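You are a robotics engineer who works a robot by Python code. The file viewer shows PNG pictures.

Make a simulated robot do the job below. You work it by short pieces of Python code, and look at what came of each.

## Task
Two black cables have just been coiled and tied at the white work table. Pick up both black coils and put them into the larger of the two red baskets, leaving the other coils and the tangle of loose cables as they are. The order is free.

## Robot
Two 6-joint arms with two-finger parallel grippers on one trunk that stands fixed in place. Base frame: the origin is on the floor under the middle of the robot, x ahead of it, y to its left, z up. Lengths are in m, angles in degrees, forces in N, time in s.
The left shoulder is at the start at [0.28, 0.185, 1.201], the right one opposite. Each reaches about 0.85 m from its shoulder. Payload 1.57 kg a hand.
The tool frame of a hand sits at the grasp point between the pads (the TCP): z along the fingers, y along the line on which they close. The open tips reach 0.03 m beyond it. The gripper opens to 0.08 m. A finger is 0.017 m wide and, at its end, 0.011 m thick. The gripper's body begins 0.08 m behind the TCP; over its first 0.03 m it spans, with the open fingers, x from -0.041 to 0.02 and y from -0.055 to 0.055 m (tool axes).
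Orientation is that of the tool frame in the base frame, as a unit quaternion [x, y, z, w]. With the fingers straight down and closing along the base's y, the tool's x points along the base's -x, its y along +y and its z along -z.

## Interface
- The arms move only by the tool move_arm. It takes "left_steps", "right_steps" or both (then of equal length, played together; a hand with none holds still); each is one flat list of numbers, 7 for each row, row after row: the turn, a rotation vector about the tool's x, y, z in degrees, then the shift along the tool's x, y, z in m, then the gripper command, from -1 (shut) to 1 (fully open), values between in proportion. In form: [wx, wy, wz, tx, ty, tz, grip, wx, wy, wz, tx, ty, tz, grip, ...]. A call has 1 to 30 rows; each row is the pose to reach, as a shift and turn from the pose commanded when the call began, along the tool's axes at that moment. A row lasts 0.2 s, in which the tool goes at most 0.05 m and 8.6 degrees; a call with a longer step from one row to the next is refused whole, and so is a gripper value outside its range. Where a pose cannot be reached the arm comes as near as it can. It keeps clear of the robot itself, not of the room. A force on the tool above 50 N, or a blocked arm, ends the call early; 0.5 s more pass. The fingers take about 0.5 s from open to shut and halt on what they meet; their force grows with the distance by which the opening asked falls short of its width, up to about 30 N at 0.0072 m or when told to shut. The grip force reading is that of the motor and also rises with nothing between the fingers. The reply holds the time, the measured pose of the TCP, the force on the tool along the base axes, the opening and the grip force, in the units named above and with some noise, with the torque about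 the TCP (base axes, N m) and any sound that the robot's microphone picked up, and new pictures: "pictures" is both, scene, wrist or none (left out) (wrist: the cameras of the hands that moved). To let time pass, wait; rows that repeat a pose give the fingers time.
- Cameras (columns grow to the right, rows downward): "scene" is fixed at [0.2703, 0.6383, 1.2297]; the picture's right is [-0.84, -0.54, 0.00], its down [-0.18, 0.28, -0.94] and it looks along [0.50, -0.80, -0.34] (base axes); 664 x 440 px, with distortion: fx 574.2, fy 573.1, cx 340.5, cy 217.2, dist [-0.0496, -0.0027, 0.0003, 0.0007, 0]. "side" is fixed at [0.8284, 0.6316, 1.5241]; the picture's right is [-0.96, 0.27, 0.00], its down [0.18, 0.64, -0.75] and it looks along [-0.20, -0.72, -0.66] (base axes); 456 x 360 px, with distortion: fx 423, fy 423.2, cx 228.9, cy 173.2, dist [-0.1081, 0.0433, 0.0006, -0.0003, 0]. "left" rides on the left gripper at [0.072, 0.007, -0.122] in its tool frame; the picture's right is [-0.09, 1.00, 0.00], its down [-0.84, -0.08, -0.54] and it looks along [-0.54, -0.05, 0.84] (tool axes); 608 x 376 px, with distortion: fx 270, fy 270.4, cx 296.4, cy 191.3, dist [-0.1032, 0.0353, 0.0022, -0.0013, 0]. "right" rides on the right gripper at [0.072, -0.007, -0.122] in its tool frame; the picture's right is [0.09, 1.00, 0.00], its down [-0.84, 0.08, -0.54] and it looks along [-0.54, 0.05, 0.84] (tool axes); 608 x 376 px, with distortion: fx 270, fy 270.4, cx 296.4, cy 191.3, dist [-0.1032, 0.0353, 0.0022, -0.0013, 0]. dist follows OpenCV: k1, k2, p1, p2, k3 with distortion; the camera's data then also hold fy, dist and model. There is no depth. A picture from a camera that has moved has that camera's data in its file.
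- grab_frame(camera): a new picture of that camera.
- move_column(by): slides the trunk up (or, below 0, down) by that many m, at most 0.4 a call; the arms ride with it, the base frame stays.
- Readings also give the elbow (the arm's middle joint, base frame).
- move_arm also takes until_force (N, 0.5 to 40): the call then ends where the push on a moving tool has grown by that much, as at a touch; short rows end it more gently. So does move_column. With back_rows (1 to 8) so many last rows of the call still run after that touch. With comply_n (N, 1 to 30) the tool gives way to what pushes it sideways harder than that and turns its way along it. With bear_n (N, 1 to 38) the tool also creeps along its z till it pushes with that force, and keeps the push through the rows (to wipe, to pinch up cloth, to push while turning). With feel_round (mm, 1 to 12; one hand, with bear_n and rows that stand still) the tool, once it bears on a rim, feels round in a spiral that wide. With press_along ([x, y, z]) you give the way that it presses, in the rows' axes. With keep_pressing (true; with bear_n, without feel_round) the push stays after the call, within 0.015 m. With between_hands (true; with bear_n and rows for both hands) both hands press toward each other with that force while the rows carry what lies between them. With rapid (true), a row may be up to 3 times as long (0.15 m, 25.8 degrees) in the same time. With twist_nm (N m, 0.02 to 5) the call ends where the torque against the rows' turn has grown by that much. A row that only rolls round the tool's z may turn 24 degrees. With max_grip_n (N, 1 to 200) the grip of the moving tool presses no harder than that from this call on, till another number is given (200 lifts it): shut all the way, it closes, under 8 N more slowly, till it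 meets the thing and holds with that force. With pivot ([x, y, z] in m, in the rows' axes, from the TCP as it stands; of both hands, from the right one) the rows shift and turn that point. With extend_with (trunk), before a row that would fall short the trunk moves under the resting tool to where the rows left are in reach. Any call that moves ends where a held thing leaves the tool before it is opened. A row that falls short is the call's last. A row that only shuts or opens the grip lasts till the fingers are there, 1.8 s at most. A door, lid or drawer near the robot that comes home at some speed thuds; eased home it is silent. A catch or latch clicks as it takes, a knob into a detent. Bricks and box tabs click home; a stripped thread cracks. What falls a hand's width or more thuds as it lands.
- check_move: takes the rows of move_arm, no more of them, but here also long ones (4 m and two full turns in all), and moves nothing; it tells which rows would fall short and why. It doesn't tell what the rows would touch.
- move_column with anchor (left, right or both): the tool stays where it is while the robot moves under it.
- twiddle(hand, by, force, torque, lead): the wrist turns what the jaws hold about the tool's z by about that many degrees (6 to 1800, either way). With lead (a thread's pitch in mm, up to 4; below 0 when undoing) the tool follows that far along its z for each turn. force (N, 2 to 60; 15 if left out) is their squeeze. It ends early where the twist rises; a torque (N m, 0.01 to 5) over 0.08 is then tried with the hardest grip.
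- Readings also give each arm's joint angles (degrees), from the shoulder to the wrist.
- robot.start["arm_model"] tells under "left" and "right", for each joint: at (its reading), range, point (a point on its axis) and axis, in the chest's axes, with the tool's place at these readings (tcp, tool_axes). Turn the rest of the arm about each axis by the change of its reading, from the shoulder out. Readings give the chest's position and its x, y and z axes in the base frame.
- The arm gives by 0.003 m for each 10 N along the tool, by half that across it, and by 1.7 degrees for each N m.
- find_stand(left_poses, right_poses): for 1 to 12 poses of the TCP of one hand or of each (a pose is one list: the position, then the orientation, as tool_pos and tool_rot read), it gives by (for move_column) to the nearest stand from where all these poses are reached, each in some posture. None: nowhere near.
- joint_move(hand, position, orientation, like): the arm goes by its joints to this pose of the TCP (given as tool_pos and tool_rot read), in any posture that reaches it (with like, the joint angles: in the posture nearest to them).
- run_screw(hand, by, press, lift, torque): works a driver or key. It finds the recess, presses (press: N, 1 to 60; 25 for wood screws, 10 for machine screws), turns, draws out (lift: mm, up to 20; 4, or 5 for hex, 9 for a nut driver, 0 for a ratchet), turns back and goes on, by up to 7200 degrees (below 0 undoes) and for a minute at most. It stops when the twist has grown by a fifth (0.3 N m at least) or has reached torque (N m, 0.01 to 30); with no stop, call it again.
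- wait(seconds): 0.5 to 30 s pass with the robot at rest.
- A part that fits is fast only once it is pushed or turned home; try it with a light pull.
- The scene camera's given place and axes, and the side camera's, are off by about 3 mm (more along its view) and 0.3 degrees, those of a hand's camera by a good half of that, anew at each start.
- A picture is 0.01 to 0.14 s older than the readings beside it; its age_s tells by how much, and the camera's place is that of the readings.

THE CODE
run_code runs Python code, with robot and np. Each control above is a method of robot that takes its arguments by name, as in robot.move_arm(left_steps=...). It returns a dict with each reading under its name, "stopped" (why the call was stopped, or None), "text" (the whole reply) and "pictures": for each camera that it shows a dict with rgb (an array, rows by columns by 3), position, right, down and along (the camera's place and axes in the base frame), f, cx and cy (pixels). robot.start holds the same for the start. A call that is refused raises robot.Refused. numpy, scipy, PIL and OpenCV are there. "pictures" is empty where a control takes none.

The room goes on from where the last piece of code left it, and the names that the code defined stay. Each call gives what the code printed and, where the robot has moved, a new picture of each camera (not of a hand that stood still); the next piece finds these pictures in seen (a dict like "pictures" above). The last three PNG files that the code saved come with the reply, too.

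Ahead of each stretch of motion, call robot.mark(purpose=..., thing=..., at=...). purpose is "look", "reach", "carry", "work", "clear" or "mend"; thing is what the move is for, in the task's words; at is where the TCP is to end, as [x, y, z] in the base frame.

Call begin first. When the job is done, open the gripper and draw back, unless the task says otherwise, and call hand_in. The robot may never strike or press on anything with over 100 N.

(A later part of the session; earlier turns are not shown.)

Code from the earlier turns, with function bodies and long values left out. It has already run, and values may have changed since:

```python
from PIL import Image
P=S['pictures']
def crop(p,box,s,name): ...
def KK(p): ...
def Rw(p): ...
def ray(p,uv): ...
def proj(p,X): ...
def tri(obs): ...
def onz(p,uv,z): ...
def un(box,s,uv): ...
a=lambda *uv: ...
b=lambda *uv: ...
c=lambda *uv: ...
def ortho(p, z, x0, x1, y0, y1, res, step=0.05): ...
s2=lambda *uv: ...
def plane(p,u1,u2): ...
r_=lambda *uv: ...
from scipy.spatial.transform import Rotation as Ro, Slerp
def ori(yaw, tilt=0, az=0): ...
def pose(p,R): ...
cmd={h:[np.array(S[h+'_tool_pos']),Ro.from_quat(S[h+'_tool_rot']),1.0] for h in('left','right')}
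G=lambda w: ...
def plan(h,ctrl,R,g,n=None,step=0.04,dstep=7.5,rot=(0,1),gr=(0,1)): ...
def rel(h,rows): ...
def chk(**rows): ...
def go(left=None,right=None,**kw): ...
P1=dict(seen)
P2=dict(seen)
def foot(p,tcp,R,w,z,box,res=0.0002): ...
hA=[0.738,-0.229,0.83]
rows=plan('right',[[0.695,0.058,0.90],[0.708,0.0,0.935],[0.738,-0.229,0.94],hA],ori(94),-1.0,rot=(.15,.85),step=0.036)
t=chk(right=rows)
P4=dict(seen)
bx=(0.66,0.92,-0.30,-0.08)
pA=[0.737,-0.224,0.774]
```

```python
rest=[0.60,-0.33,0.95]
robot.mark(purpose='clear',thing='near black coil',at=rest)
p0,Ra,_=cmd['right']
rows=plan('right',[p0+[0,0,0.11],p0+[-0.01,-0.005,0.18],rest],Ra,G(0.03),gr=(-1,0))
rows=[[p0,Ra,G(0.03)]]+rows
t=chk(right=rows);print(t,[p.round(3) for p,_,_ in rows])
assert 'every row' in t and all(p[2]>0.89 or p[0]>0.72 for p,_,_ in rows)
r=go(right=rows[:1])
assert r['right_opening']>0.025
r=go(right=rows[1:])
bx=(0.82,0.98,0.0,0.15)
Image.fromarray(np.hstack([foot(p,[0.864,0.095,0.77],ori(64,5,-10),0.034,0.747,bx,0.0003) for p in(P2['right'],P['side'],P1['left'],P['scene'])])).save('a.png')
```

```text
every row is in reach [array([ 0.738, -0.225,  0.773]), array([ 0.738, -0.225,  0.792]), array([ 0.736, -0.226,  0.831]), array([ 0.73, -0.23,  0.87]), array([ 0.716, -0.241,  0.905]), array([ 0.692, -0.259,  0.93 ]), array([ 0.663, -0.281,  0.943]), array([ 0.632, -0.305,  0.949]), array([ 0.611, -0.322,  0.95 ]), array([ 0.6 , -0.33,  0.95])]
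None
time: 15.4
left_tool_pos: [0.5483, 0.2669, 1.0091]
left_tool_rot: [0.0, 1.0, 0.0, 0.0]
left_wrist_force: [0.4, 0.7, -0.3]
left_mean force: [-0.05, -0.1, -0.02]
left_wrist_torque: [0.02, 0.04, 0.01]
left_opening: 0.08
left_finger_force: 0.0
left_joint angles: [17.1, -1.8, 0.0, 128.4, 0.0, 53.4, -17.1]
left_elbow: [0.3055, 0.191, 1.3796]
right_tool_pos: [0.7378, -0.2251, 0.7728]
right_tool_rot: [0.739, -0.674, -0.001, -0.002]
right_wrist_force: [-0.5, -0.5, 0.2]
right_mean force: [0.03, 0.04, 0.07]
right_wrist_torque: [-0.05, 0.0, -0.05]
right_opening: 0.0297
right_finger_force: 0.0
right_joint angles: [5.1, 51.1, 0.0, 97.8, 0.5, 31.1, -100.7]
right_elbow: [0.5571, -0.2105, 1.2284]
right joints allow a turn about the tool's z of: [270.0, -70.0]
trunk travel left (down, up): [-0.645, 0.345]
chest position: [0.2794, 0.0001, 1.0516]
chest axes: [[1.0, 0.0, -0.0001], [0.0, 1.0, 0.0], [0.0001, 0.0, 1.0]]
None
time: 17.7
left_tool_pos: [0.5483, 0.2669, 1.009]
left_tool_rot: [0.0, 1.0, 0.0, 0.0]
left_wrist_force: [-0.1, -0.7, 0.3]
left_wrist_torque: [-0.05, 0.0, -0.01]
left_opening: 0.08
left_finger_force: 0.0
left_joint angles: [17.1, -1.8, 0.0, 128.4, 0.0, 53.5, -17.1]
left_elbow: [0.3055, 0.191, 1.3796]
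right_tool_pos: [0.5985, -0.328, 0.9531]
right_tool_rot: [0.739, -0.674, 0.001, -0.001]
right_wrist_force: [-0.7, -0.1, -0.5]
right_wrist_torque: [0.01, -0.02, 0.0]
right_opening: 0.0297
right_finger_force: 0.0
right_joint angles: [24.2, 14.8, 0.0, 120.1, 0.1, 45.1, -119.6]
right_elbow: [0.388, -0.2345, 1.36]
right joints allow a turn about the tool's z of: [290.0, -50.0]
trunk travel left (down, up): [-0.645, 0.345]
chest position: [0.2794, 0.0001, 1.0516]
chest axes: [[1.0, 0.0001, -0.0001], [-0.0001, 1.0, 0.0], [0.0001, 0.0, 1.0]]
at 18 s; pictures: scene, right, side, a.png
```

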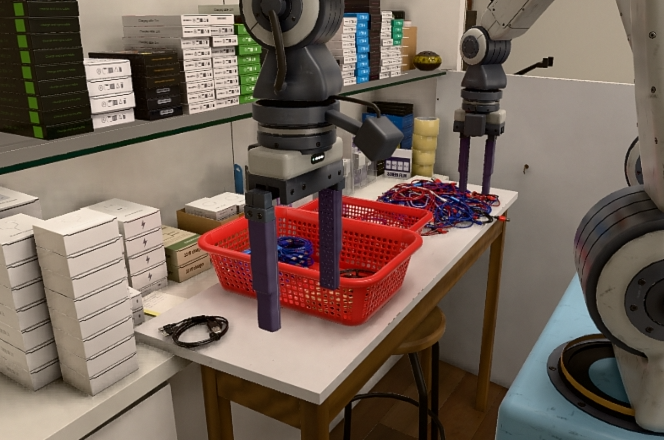

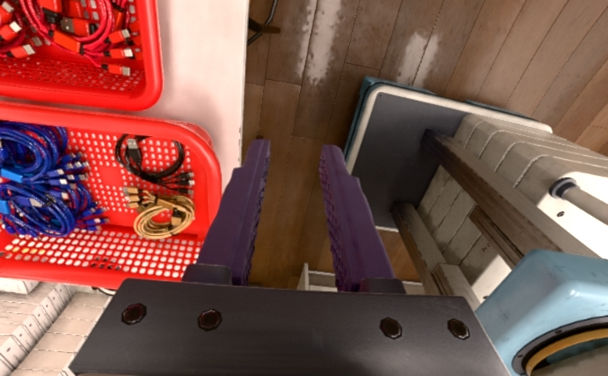

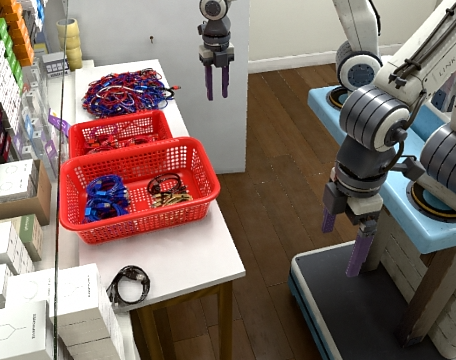

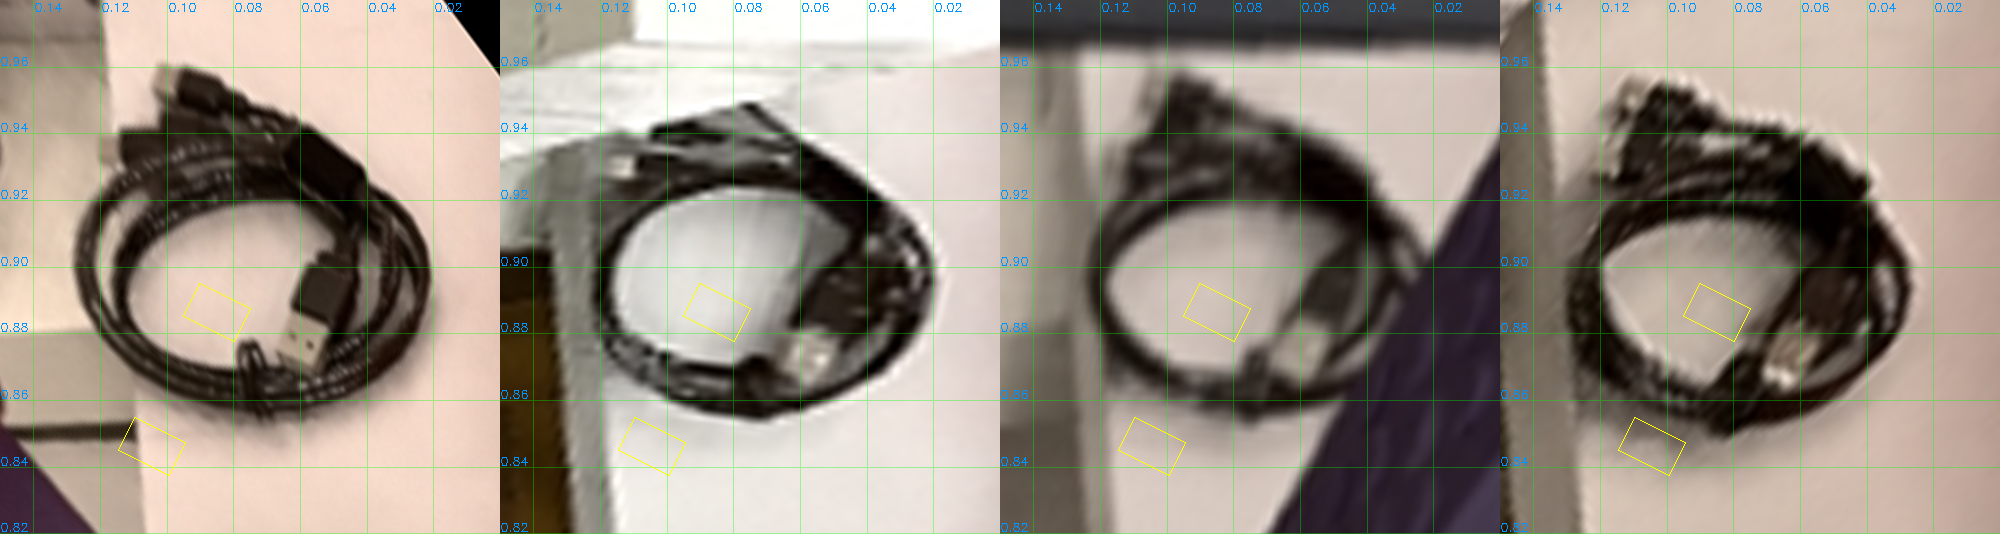

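```python
P5=dict(seen)
cmd['left']=[np.array(r['left_tool_pos']),Ro.from_quat(r['left_tool_rot']),1.0]
hovB=[0.860,0.098,0.825];RB=ori(64,5,-10)
rows=plan('left',[[0.72,0.17,0.98],[0.85,0.099,0.91],hovB],RB,G(0.034),rot=(0,.85),gr=(.1,.7))
t=chk(left=rows+[[np.array([0.866,0.098,0.77]),RB,0]]);print(t)
assert 'every row' in t
robot.mark(purpose='reach',thing='far black coil',at=hovB)
r=go(left=rows)
```

```text
every row is in reach
None
time: 20.6
left_tool_pos: [0.862, 0.0991, 0.8247]
left_tool_rot: [-0.529, 0.847, -0.028, 0.033]
left_wrist_force: [-1.0, 0.2, -0.8]
left_wrist_torque: [0.02, -0.02, 0.04]
left_opening: 0.034
left_finger_force: 0.0
left_joint angles: [-8.5, 61.1, 0.0, 62.0, 0.1, 52.0, 72.4]
left_elbow: [0.5813, 0.1411, 1.179]
right_tool_pos: [0.5988, -0.328, 0.9531]
right_tool_rot: [0.739, -0.674, 0.0, 0.0]
right_wrist_force: [0.2, 0.4, -0.9]
right_wrist_torque: [0.0, 0.03, 0.01]
right_opening: 0.0297
right_finger_force: 0.1
right_joint angles: [24.1, 14.8, 0.0, 120.0, 0.0, 45.2, -119.3]
right_elbow: [0.388, -0.2345, 1.36]
left joints allow a turn about the tool's z of: [240.0, -100.0]
trunk travel left (down, up): [-0.645, 0.345]
chest position: [0.2794, 0.0001, 1.0516]
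chest axes: [[1.0, 0.0, -0.0001], [0.0, 1.0, 0.0], [0.0001, 0.0, 1.0]]
at 21 s; pictures: scene, left, side
```

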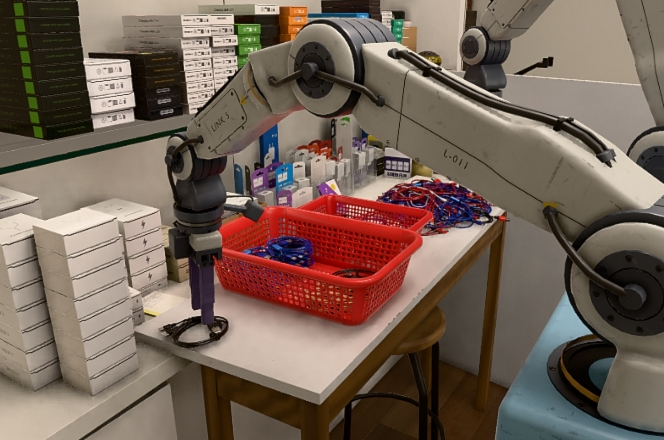

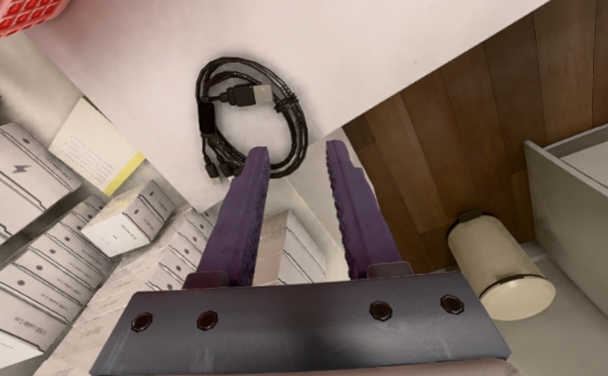

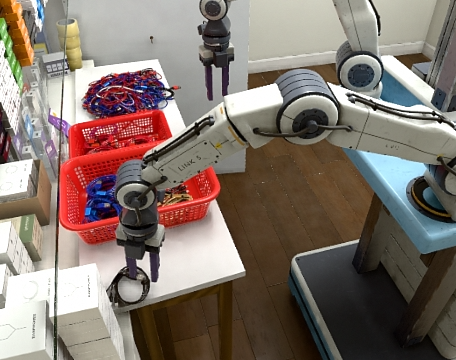

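```python
P6=dict(seen)
Image.fromarray(np.hstack([foot(p,[0.866,0.099,0.77],RB,0.034,0.747,bx,0.0002) for p in(P6['left'],P['side'])])).save('a.png')
Image.fromarray(np.hstack([ortho(P5[k],0.752,0.66,0.92,-0.30,-0.06,0.0003,0.02) for k in('right','side')])).save('b.png')
```

```text
at 21 s; pictures: a.png, b.png
```

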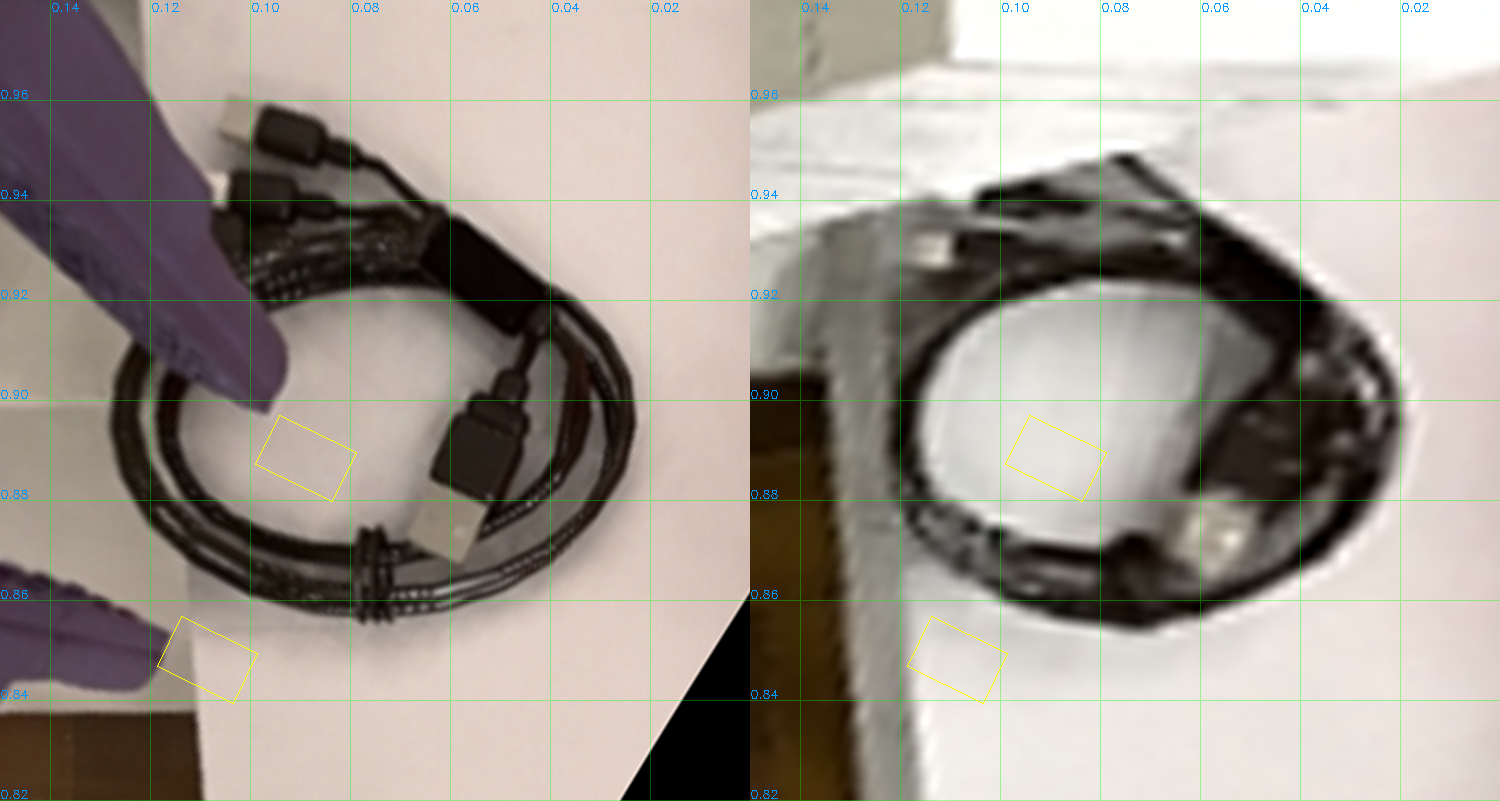

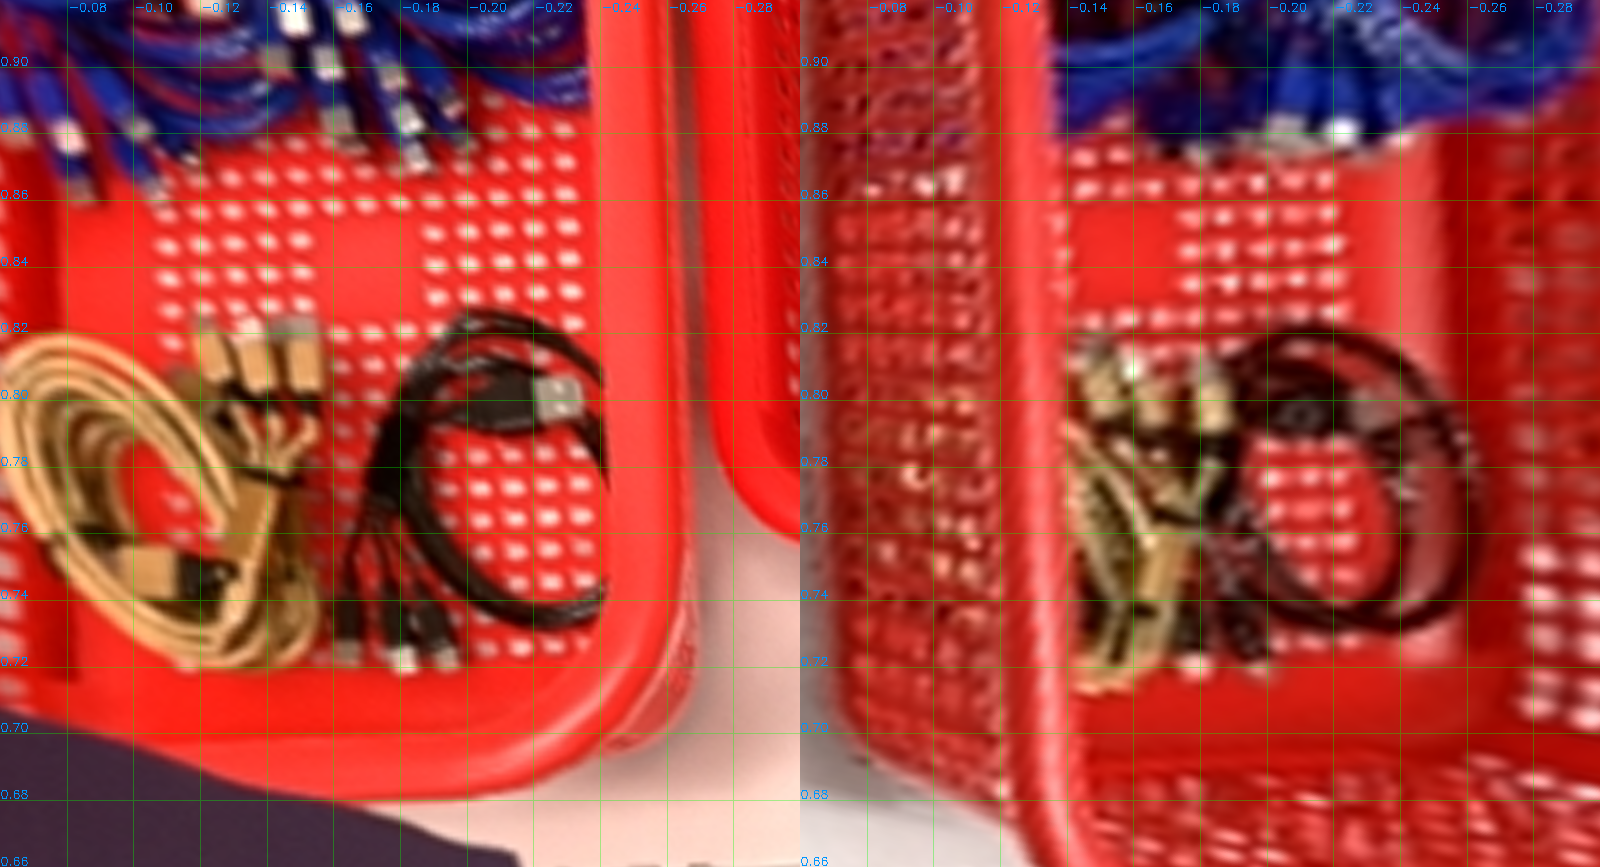

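```python
gB=[0.8645,0.098,0.7712]
robot.mark(purpose='reach',thing='far black coil',at=gB)
r=go(left=plan('left',[gB],RB,G(0.034),n=4))
if not r['stopped'] and abs(r['left_wrist_force'][2])<4:
    r=go(left=[[np.array(gB),RB,-1.0]],max_grip_n=20)
```

```text
None
time: 21.8
left_tool_pos: [0.8635, 0.0986, 0.7727]
left_tool_rot: [-0.528, 0.848, -0.029, 0.033]
left_wrist_force: [0.1, 0.2, 0.7]
left_wrist_torque: [0.01, 0.05, 0.0]
left_opening: 0.034
left_finger_force: 0.1
left_joint angles: [-8.4, 67.3, 0.0, 59.8, 0.1, 47.9, 72.3]
left_elbow: [0.5948, 0.1376, 1.1419]
right_tool_pos: [0.5988, -0.328, 0.9531]
right_tool_rot: [0.739, -0.674, 0.0, 0.0]
right_wrist_force: [-1.0, -0.8, -0.3]
right_wrist_torque: [-0.04, -0.01, 0.0]
right_opening: 0.0297
right_finger_force: 0.1
right_joint angles: [24.1, 14.8, 0.0, 120.0, 0.0, 45.2, -119.3]
right_elbow: [0.388, -0.2345, 1.36]
left joints allow a turn about the tool's z of: [240.0, -100.0]
trunk travel left (down, up): [-0.645, 0.345]
chest position: [0.2794, 0.0001, 1.0516]
chest axes: [[1.0, 0.0, -0.0001], [0.0, 1.0, 0.0], [0.0001, 0.0, 1.0]]
None
time: 23.1
left_tool_pos: [0.8636, 0.0986, 0.7724]
left_tool_rot: [-0.529, 0.848, -0.028, 0.033]
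left_wrist_force: [-0.1, -0.3, -0.2]
left_mean force: [-0.22, -0.02, 0.63]
left_wrist_torque: [-0.03, 0.06, -0.01]
left_opening: 0.0125
left_finger_force: 18.9
left_joint angles: [-8.4, 67.5, 0.0, 59.6, 0.1, 48.0, 72.3]
left_elbow: [0.5936, 0.1409, 1.1434]
right_tool_pos: [0.5988, -0.3279, 0.9531]
right_tool_rot: [0.739, -0.674, 0.0, 0.0]
right_wrist_force: [0.7, 0.2, -0.7]
right_mean force: [0.1, 0.09, 0.09]
right_wrist_torque: [0.02, 0.02, -0.01]
right_opening: 0.0297
right_finger_force: 0.0
right_joint angles: [24.1, 14.8, 0.0, 120.0, 0.0, 45.2, -119.3]
right_elbow: [0.388, -0.2345, 1.36]
left joints allow a turn about the tool's z of: [240.0, -100.0]
trunk travel left (down, up): [-0.645, 0.345]
chest position: [0.2794, 0.0001, 1.0516]
chest axes: [[1.0, 0.0, -0.0001], [0.0, 1.0, 0.0], [0.0001, 0.0, 1.0]]
at 23 s; pictures: scene, left, side
```

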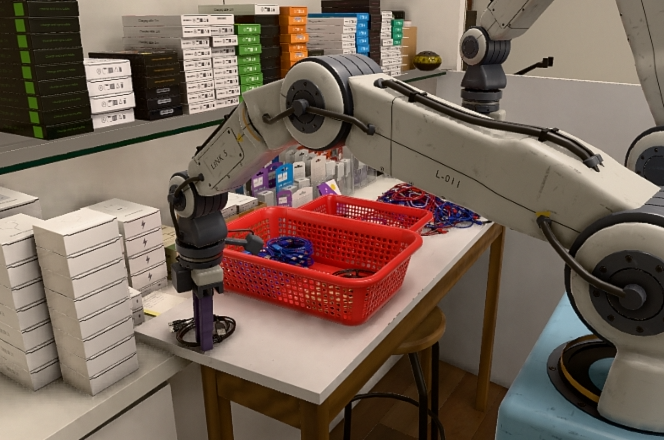

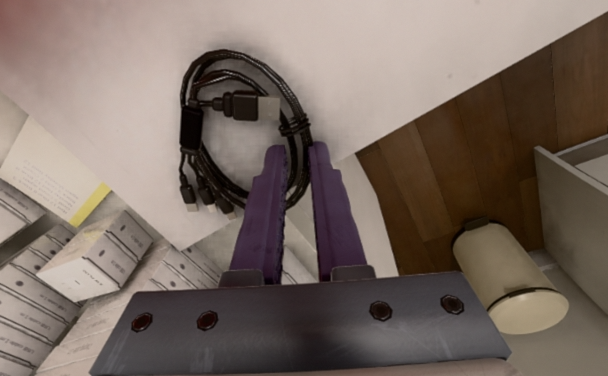

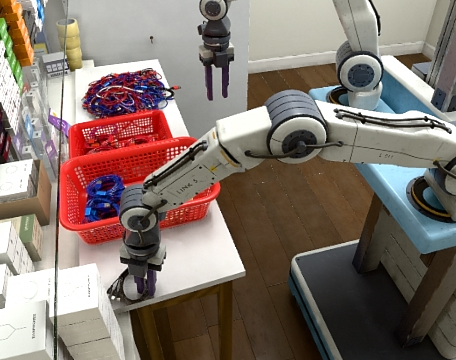

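```python
P7=dict(seen);TB=(np.array(r['left_tool_pos']),Ro.from_quat(r['left_tool_rot']))
Image.fromarray(np.hstack([ortho(P7[k],0.752,*bx,0.0002,0.02) for k in('left','scene')])).save('a.png')
crop(P7['scene'],(150,290,260,370),8,'b.png')
```

```text
at 23 s; pictures: a.png, b.png
```

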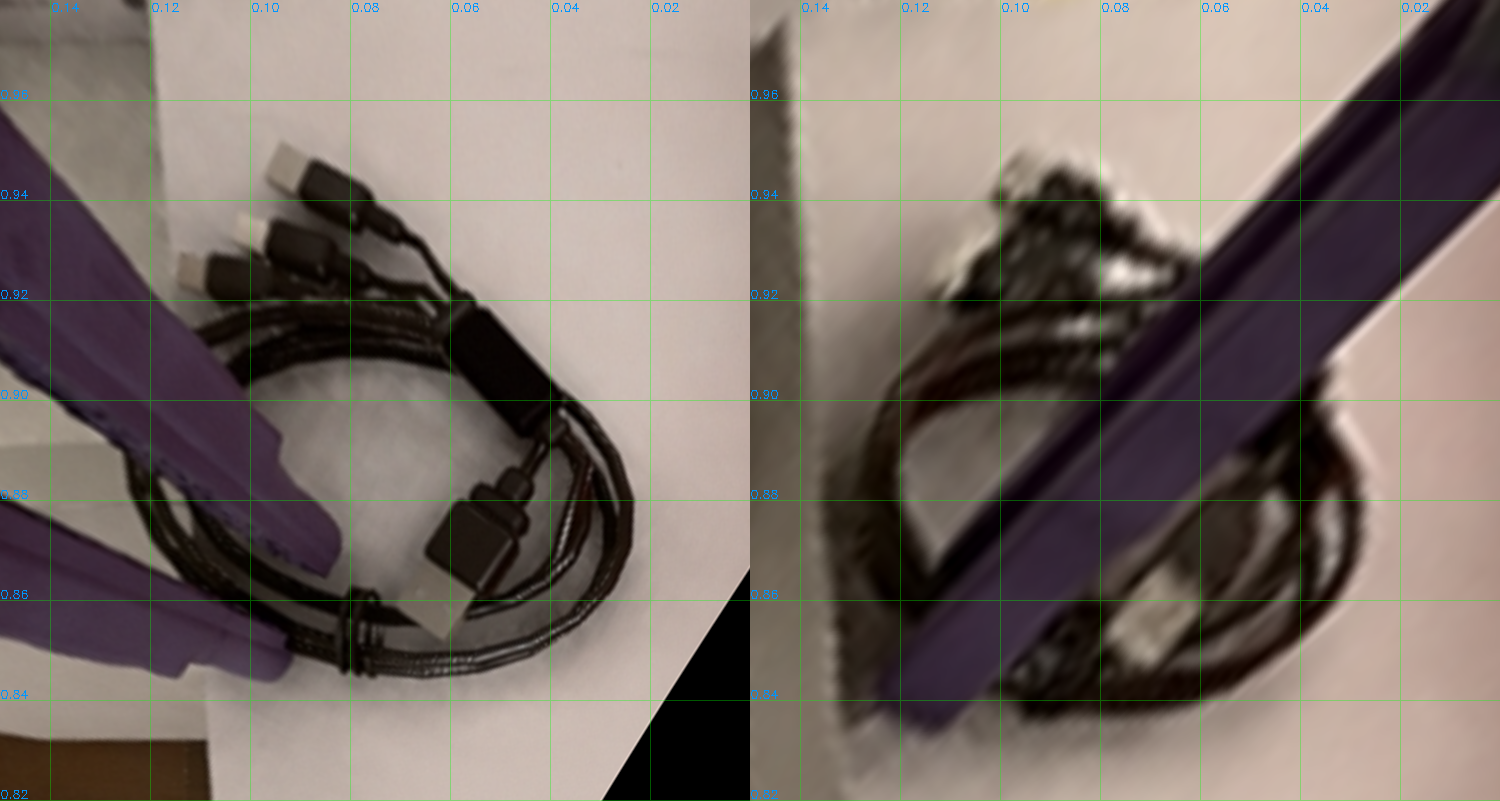

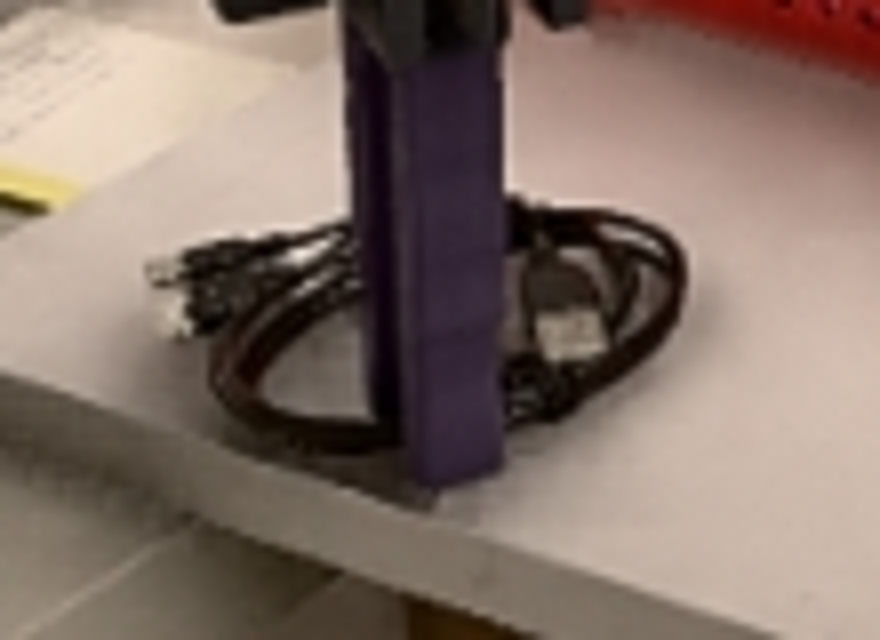

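```python
RPB=ori(24,9,-38);hB=[0.776,-0.178,0.83]
rows=plan('left',[[0.858,0.10,0.90],[0.84,0.04,0.935],[0.774,-0.176,0.94],hB],RPB,-1.0,rot=(.15,.8),step=0.036)
for p,R,g in rows: print(p.round(3))
t=chk(left=rows+[[np.array([0.776,-0.178,0.785]),RPB,-1]]);print(t)
assert 'every row' in t and all(p[2]>0.895 or p[1]>0.07 or p[1]<-0.12 for p,_,_ in rows)
robot.mark(purpose='carry',thing='far black coil',at=[0.776,-0.178,0.79])
r=go(left=rows)
P8={k:robot.grab_frame(camera=k)['pictures'][k] for k in('left','scene')}
Image.fromarray(np.hstack([ortho(P8['left'],z,0.66,0.92,-0.30,-0.08,0.0003,0.02) for z in(0.752,0.812)])).save('a.png')
crop(P8['scene'],(290,205,400,295),8,'b.png')
```

```text
[0.864 0.098 0.788]
[0.861 0.097 0.822]
[0.858 0.092 0.856]
[0.853 0.081 0.887]
[0.846 0.058 0.911]
[0.836 0.028 0.923]
[ 0.826 -0.004  0.928]
[ 0.817 -0.037  0.931]
[ 0.807 -0.069  0.932]
[ 0.797 -0.101  0.927]
[ 0.788 -0.132  0.916]
[ 0.781 -0.157  0.895]
[ 0.777 -0.173  0.865]
[ 0.776 -0.177  0.842]
[ 0.776 -0.178  0.83 ]
every row is in reach
None
time: 26.6
left_tool_pos: [0.7768, -0.1785, 0.8312]
left_tool_rot: [-0.208, 0.975, -0.061, 0.048]
left_wrist_force: [0.7, -0.3, 0.3]
left_wrist_torque: [-0.02, 0.0, 0.0]
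left_opening: 0.0094
left_finger_force: 16.1
left_joint angles: [-36.0, 63.3, 0.0, 56.3, 0.7, 51.5, 59.6]
left_elbow: [0.5266, 0.0041, 1.1697]
right_tool_pos: [0.5987, -0.328, 0.9531]
right_tool_rot: [0.739, -0.674, 0.0, 0.0]
right_wrist_force: [-0.6, -0.5, -0.3]
right_wrist_torque: [0.01, 0.04, 0.01]
right_opening: 0.0297
right_finger_force: 0.1
right_joint angles: [24.1, 14.8, 0.0, 120.0, 0.0, 45.2, -119.3]
right_elbow: [0.388, -0.2345, 1.36]
left joints allow a turn about the tool's z of: [230.0, -110.0]
trunk travel left (down, up): [-0.645, 0.345]
chest position: [0.2794, -0.0, 1.0516]
chest axes: [[1.0, 0.0, -0.0001], [0.0, 1.0, 0.0], [0.0001, 0.0, 1.0]]
at 27 s; pictures: scene, left, side, a.png, b.png
```

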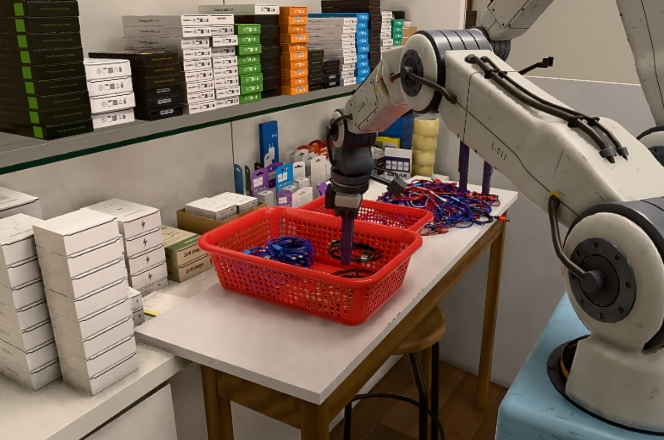

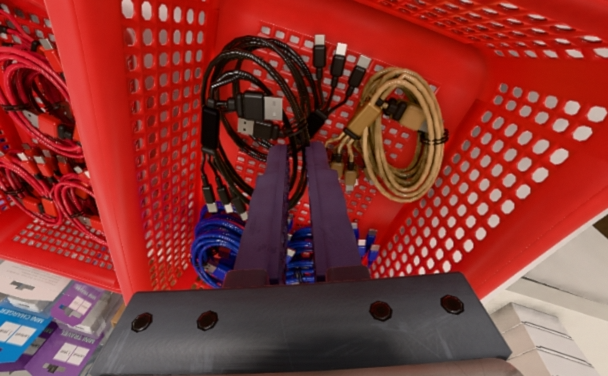

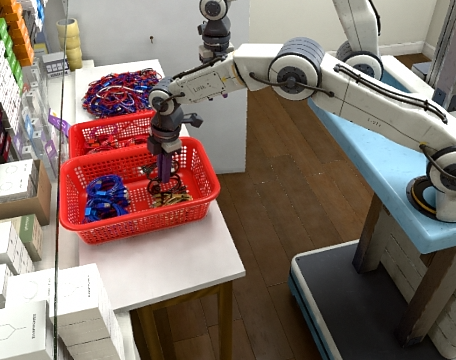

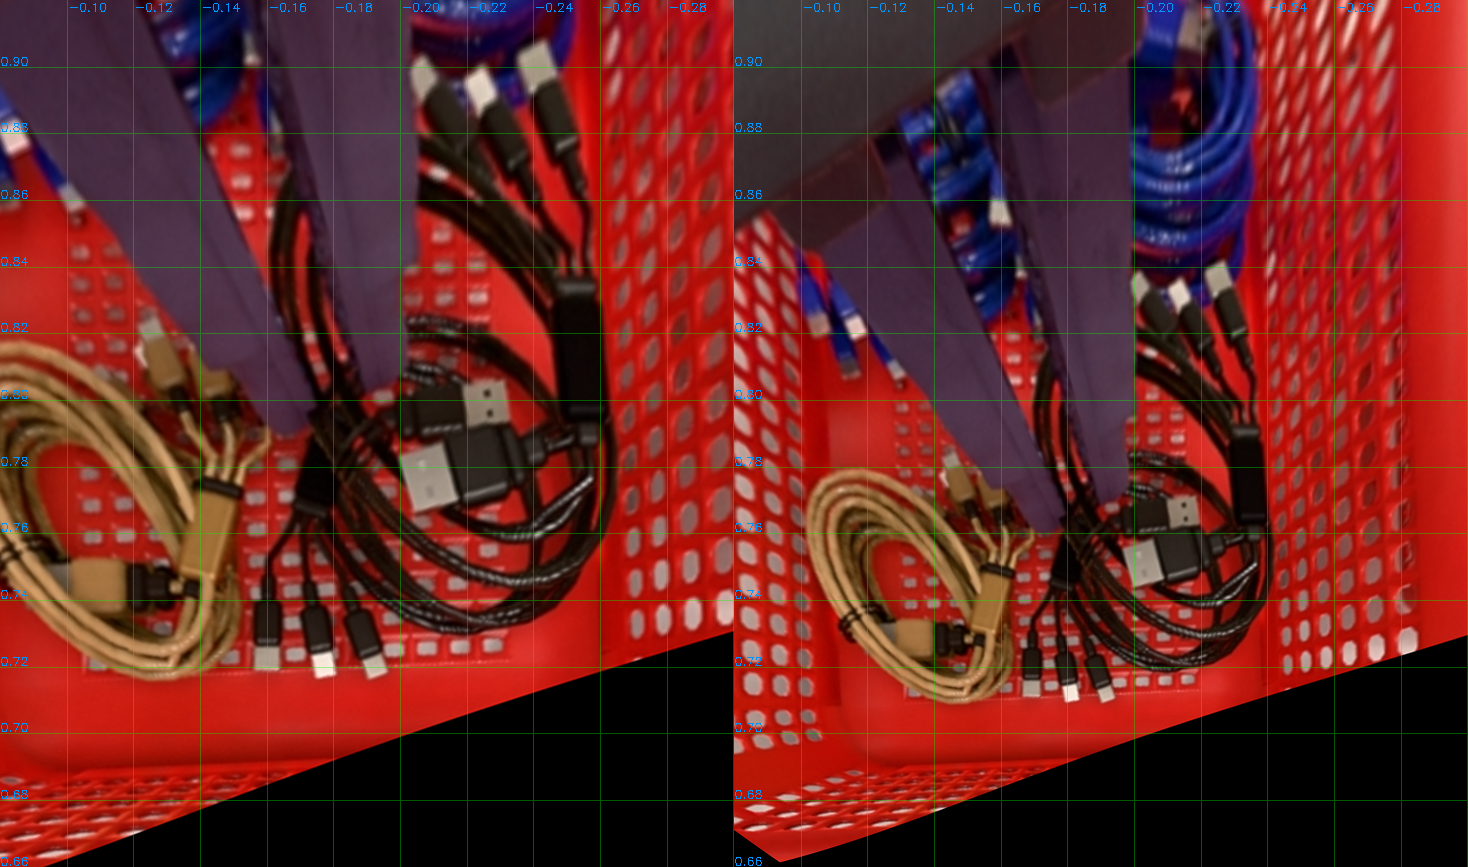

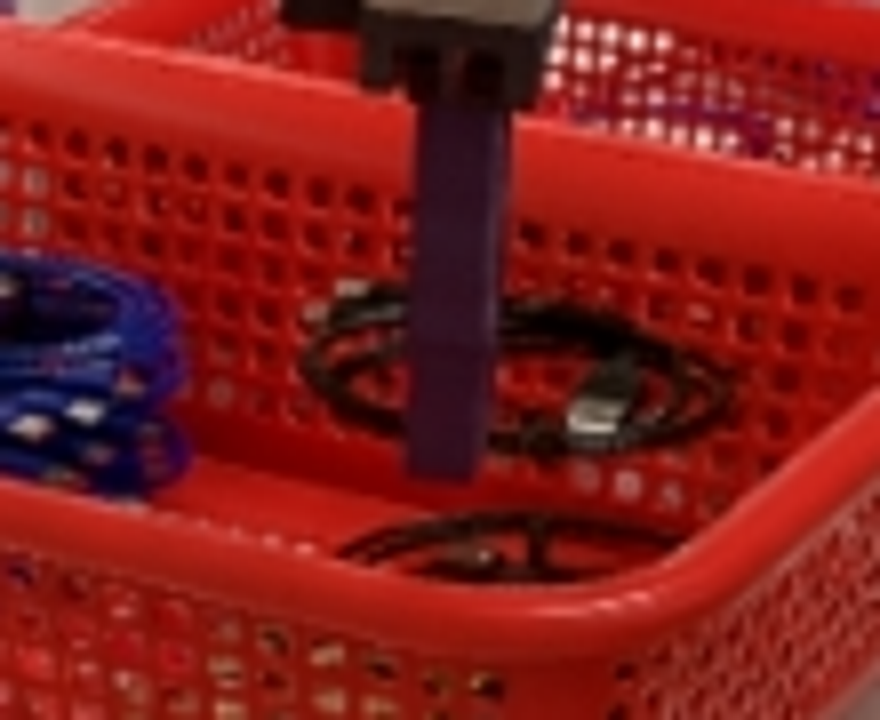

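```python
pB=[0.778,-0.183,0.782]
robot.mark(purpose='carry',thing='far black coil',at=pB)
r=go(left=plan('left',[[0.778,-0.183,0.812],pB],RPB,-1.0,n=5),until_force=2.5)
```

```text
stopped in row 5 (left hand): the force on the tool changed by as much as was asked; the commanded pose now lies on the row's line, as far along as the tool got
time: 29.2
left_tool_pos: [0.778, -0.1827, 0.7885]
left_tool_rot: [-0.208, 0.975, -0.061, 0.048]
left_wrist_force: [-0.3, 0.2, -0.1]
left_wrist_torque: [0.01, 0.02, -0.01]
left_opening: 0.0094
left_finger_force: 15.5
left_joint angles: [-36.2, 68.6, 0.0, 53.7, 0.7, 48.8, 59.9]
left_elbow: [0.5357, -0.0055, 1.1386]
right_tool_pos: [0.5988, -0.328, 0.9529]
right_tool_rot: [0.739, -0.674, 0.0, 0.0]
right_wrist_force: [-0.5, -0.2, -0.7]
right_wrist_torque: [-0.02, 0.0, 0.0]
right_opening: 0.0297
right_finger_force: 0.1
right_joint angles: [24.1, 14.8, 0.0, 120.0, 0.0, 45.2, -119.3]
right_elbow: [0.388, -0.2345, 1.36]
left joints allow a turn about the tool's z of: [230.0, -110.0]
trunk travel left (down, up): [-0.645, 0.345]
chest position: [0.2794, -0.0, 1.0515]
chest axes: [[1.0, 0.0, -0.0001], [0.0, 1.0, 0.0001], [0.0001, -0.0001, 1.0]]
stopped in row 5 (left hand): the force on the tool changed by as much as was asked; the commanded pose now lies on the row's line, as far along as the tool got
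at 29 s; pictures: scene, left, side
```

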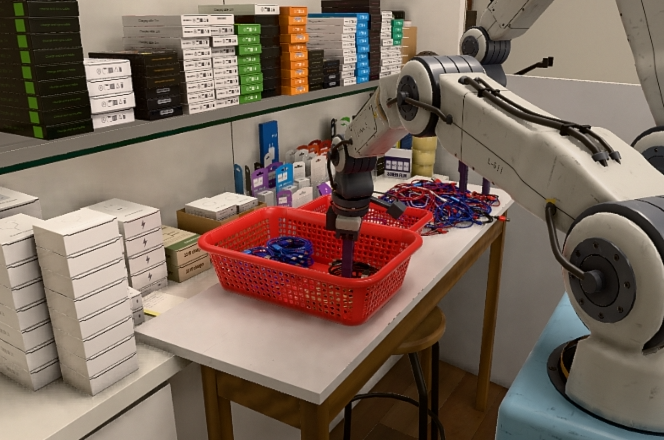

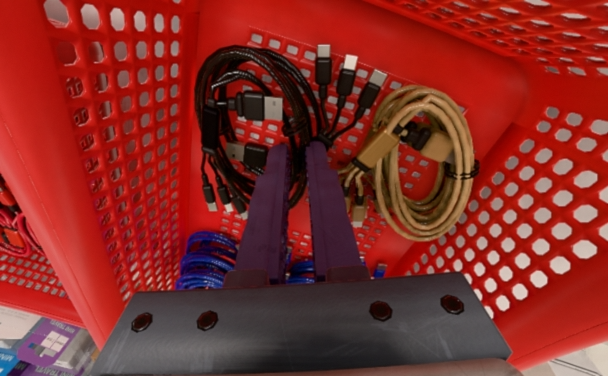

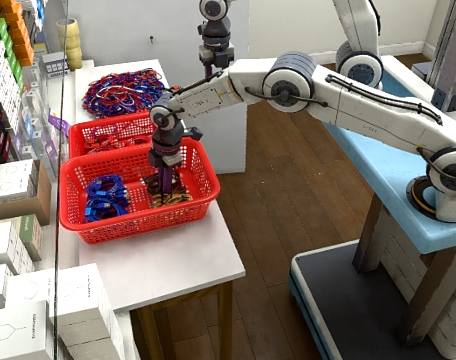

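```python
restL=[0.62,0.02,0.98]
p0,Ra,_=cmd['left'];up=Ra.apply([0,0,-1])
robot.mark(purpose='clear',thing='far black coil',at=restL)
r=go(left=[[p0,Ra,G(0.026)]])
assert r['left_opening']>0.022
rows=plan('left',[p0+up*0.10,p0+up*0.18,restL],Ra,1.0,gr=(.35,.85))
pr,Rr,gr_=cmd['right']
rr=[[pr,Rr,max(gr_,g)] for _,_,g in rows]
t=chk(left=rows);print(t,[p.round(3) for p,_,_ in rows])
assert 'every row' in t and all(p[2]>0.90 or (p[0]>0.73 and p[1]<-0.12) for p,_,_ in rows)
r=go(left=rows,right=rr)
P9={k:robot.grab_frame(camera=k)['pictures'][k] for k in('left','scene','side','right')}
crop(P9['right'],(0,90,240,290),5,'a.png')
Image.fromarray(np.hstack([P['side']['rgb'][50:340,0:270],P9['side']['rgb'][50:340,0:270]])).resize((1620,870),Image.BICUBIC).save('b.png')
```

```text
None
time: 29.8
left_tool_pos: [0.7779, -0.183, 0.7887]
left_tool_rot: [-0.208, 0.975, -0.058, 0.054]
left_wrist_force: [-0.3, 1.0, 0.1]
left_mean force: [0.14, -0.24, -0.03]
left_wrist_torque: [0.01, 0.0, -0.01]
left_opening: 0.0258
left_finger_force: 0.1
left_joint angles: [-36.5, 68.5, 0.0, 54.0, 0.0, 48.5, 60.4]
left_elbow: [0.5358, -0.0061, 1.1361]
right_tool_pos: [0.5988, -0.328, 0.9531]
right_tool_rot: [0.739, -0.674, 0.0, 0.0]
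right_wrist_force: [0.0, 0.4, 0.9]
right_mean force: [-0.06, -0.09, 0.06]
right_wrist_torque: [0.01, 0.02, 0.0]
right_opening: 0.0297
right_finger_force: 0.1
right_joint angles: [24.1, 14.8, 0.0, 120.0, 0.0, 45.2, -119.3]
right_elbow: [0.388, -0.2345, 1.36]
left joints allow a turn about the tool's z of: [230.0, -110.0]
trunk travel left (down, up): [-0.645, 0.345]
chest position: [0.2794, -0.0, 1.0516]
chest axes: [[1.0, 0.0, -0.0001], [0.0, 1.0, 0.0001], [0.0001, -0.0001, 1.0]]
every row is in reach [array([ 0.776, -0.181,  0.807]), array([ 0.77 , -0.176,  0.844]), array([ 0.762, -0.166,  0.88 ]), array([ 0.748, -0.15 ,  0.912]), array([ 0.731, -0.128,  0.936]), array([ 0.71 , -0.101,  0.953]), array([ 0.688, -0.072,  0.964]), array([ 0.666, -0.042,  0.972]), array([ 0.644, -0.012,  0.977]), array([0.628, 0.009, 0.979]), array([0.62, 0.02, 0.98])]
None
time: 32.5
left_tool_pos: [0.6201, 0.0177, 0.9796]
left_tool_rot: [-0.208, 0.975, -0.061, 0.049]
left_wrist_force: [0.7, -0.9, 0.2]
left_wrist_torque: [-0.02, -0.02, 0.03]
left_opening: 0.0797
left_finger_force: 0.1
left_joint angles: [-24.9, 11.5, 0.0, 119.2, 3.4, 40.7, 46.5]
left_elbow: [0.3714, 0.1424, 1.365]
right_tool_pos: [0.599, -0.3282, 0.9531]
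right_tool_rot: [0.738, -0.674, -0.002, 0.0]
right_wrist_force: [0.2, -0.5, 1.1]
right_wrist_torque: [0.01, 0.0, 0.02]
right_opening: 0.0799
right_finger_force: 0.1
right_joint angles: [24.2, 14.9, 0.0, 119.8, 0.0, 45.4, -119.4]
right_elbow: [0.3887, -0.2329, 1.3578]
left joints allow a turn about the tool's z of: [220.0, -120.0]
right joints allow a turn about the tool's z of: [290.0, -50.0]
trunk travel left (down, up): [-0.645, 0.345]
chest position: [0.2794, -0.0, 1.0516]
chest axes: [[1.0, 0.0, -0.0001], [0.0, 1.0, 0.0], [0.0001, 0.0, 1.0]]
at 32 s; pictures: scene, right, left, side, a.png, b.png
```

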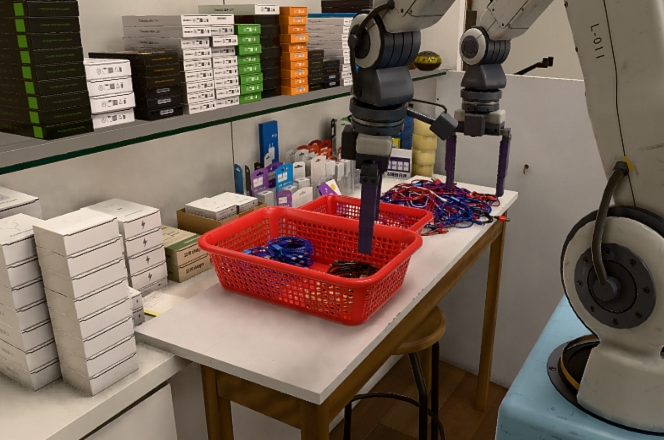

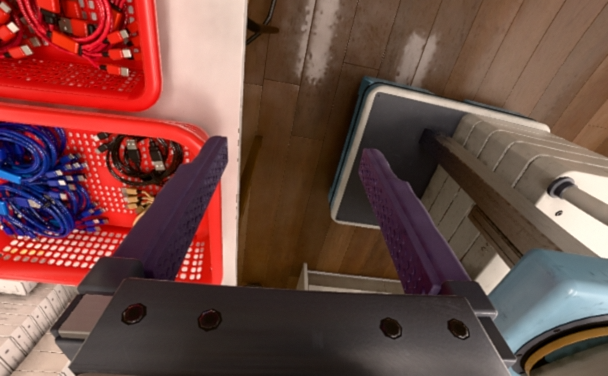

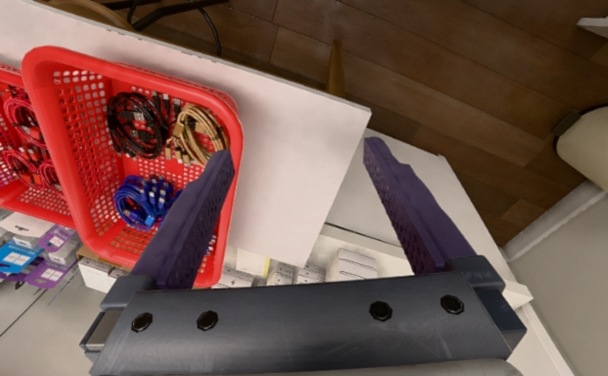

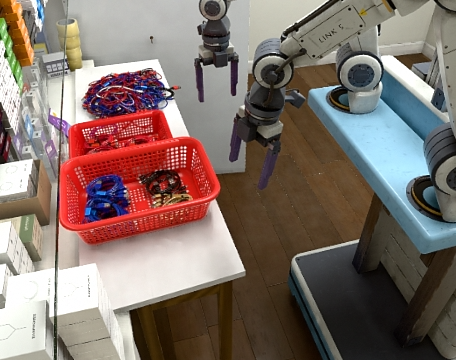

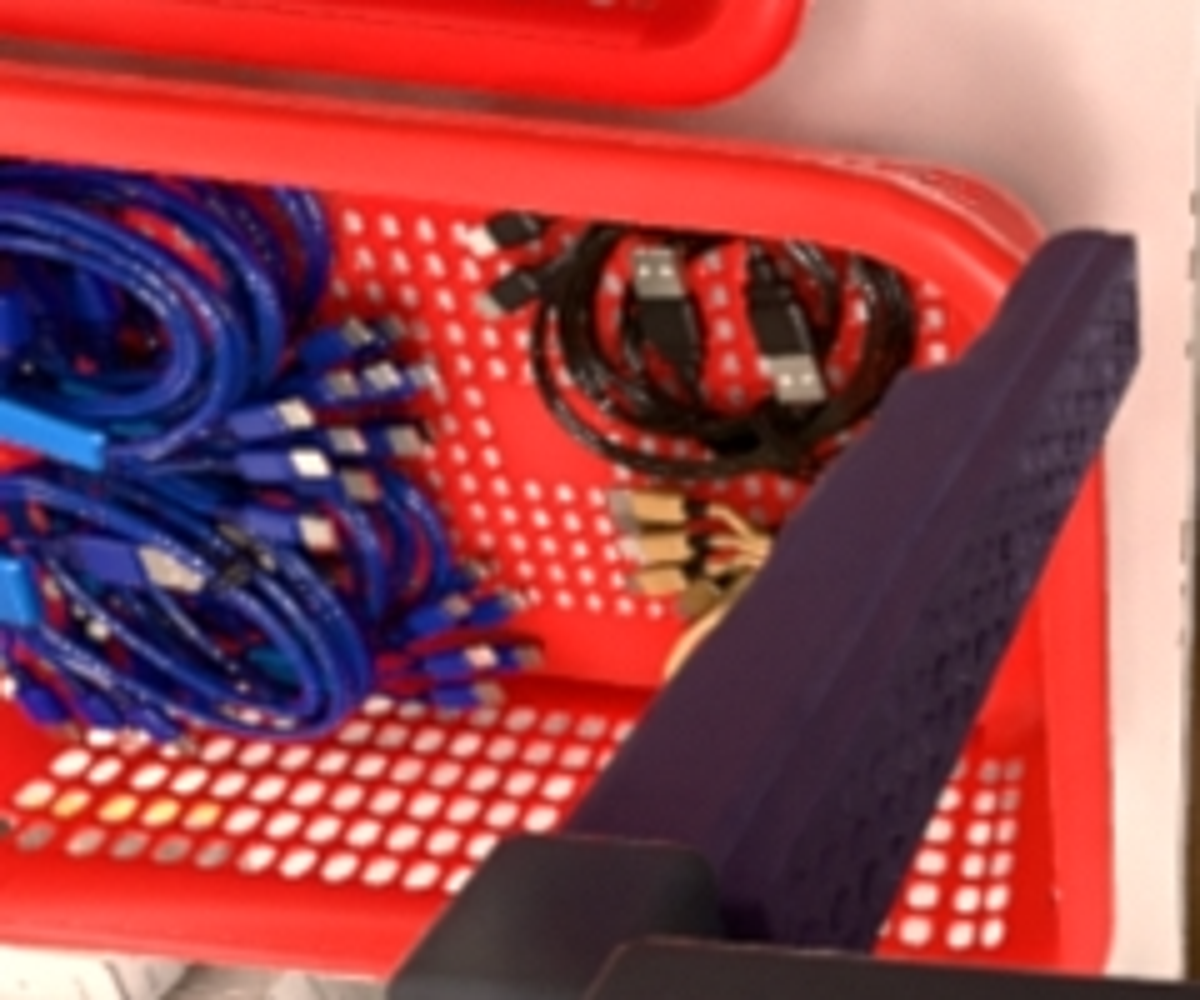

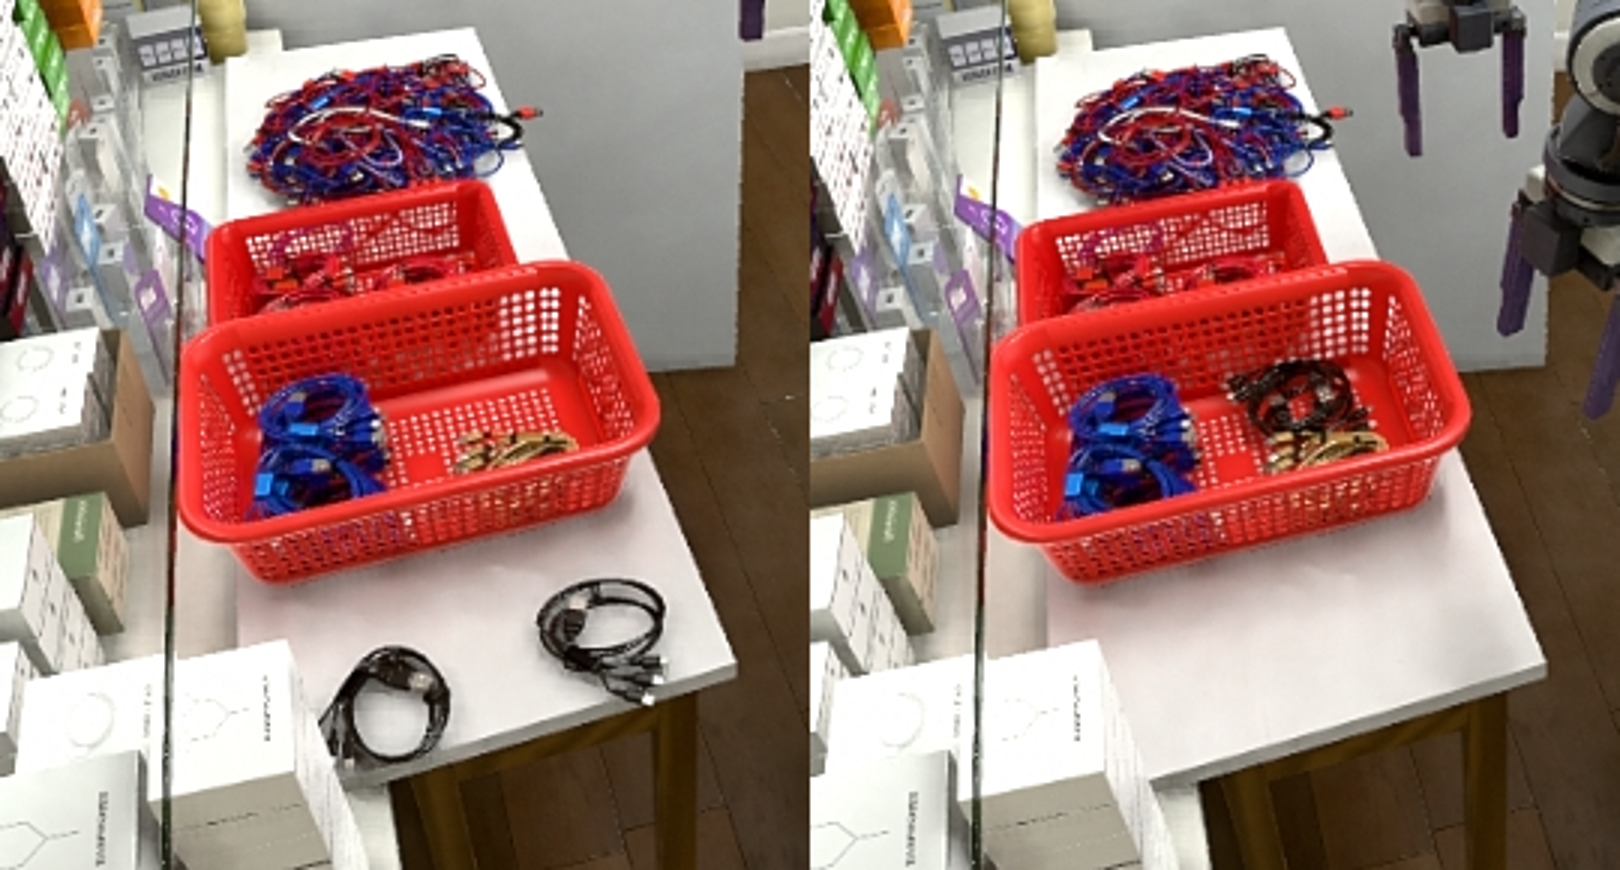

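Request:
hand_in()

```text
Handed in.
```

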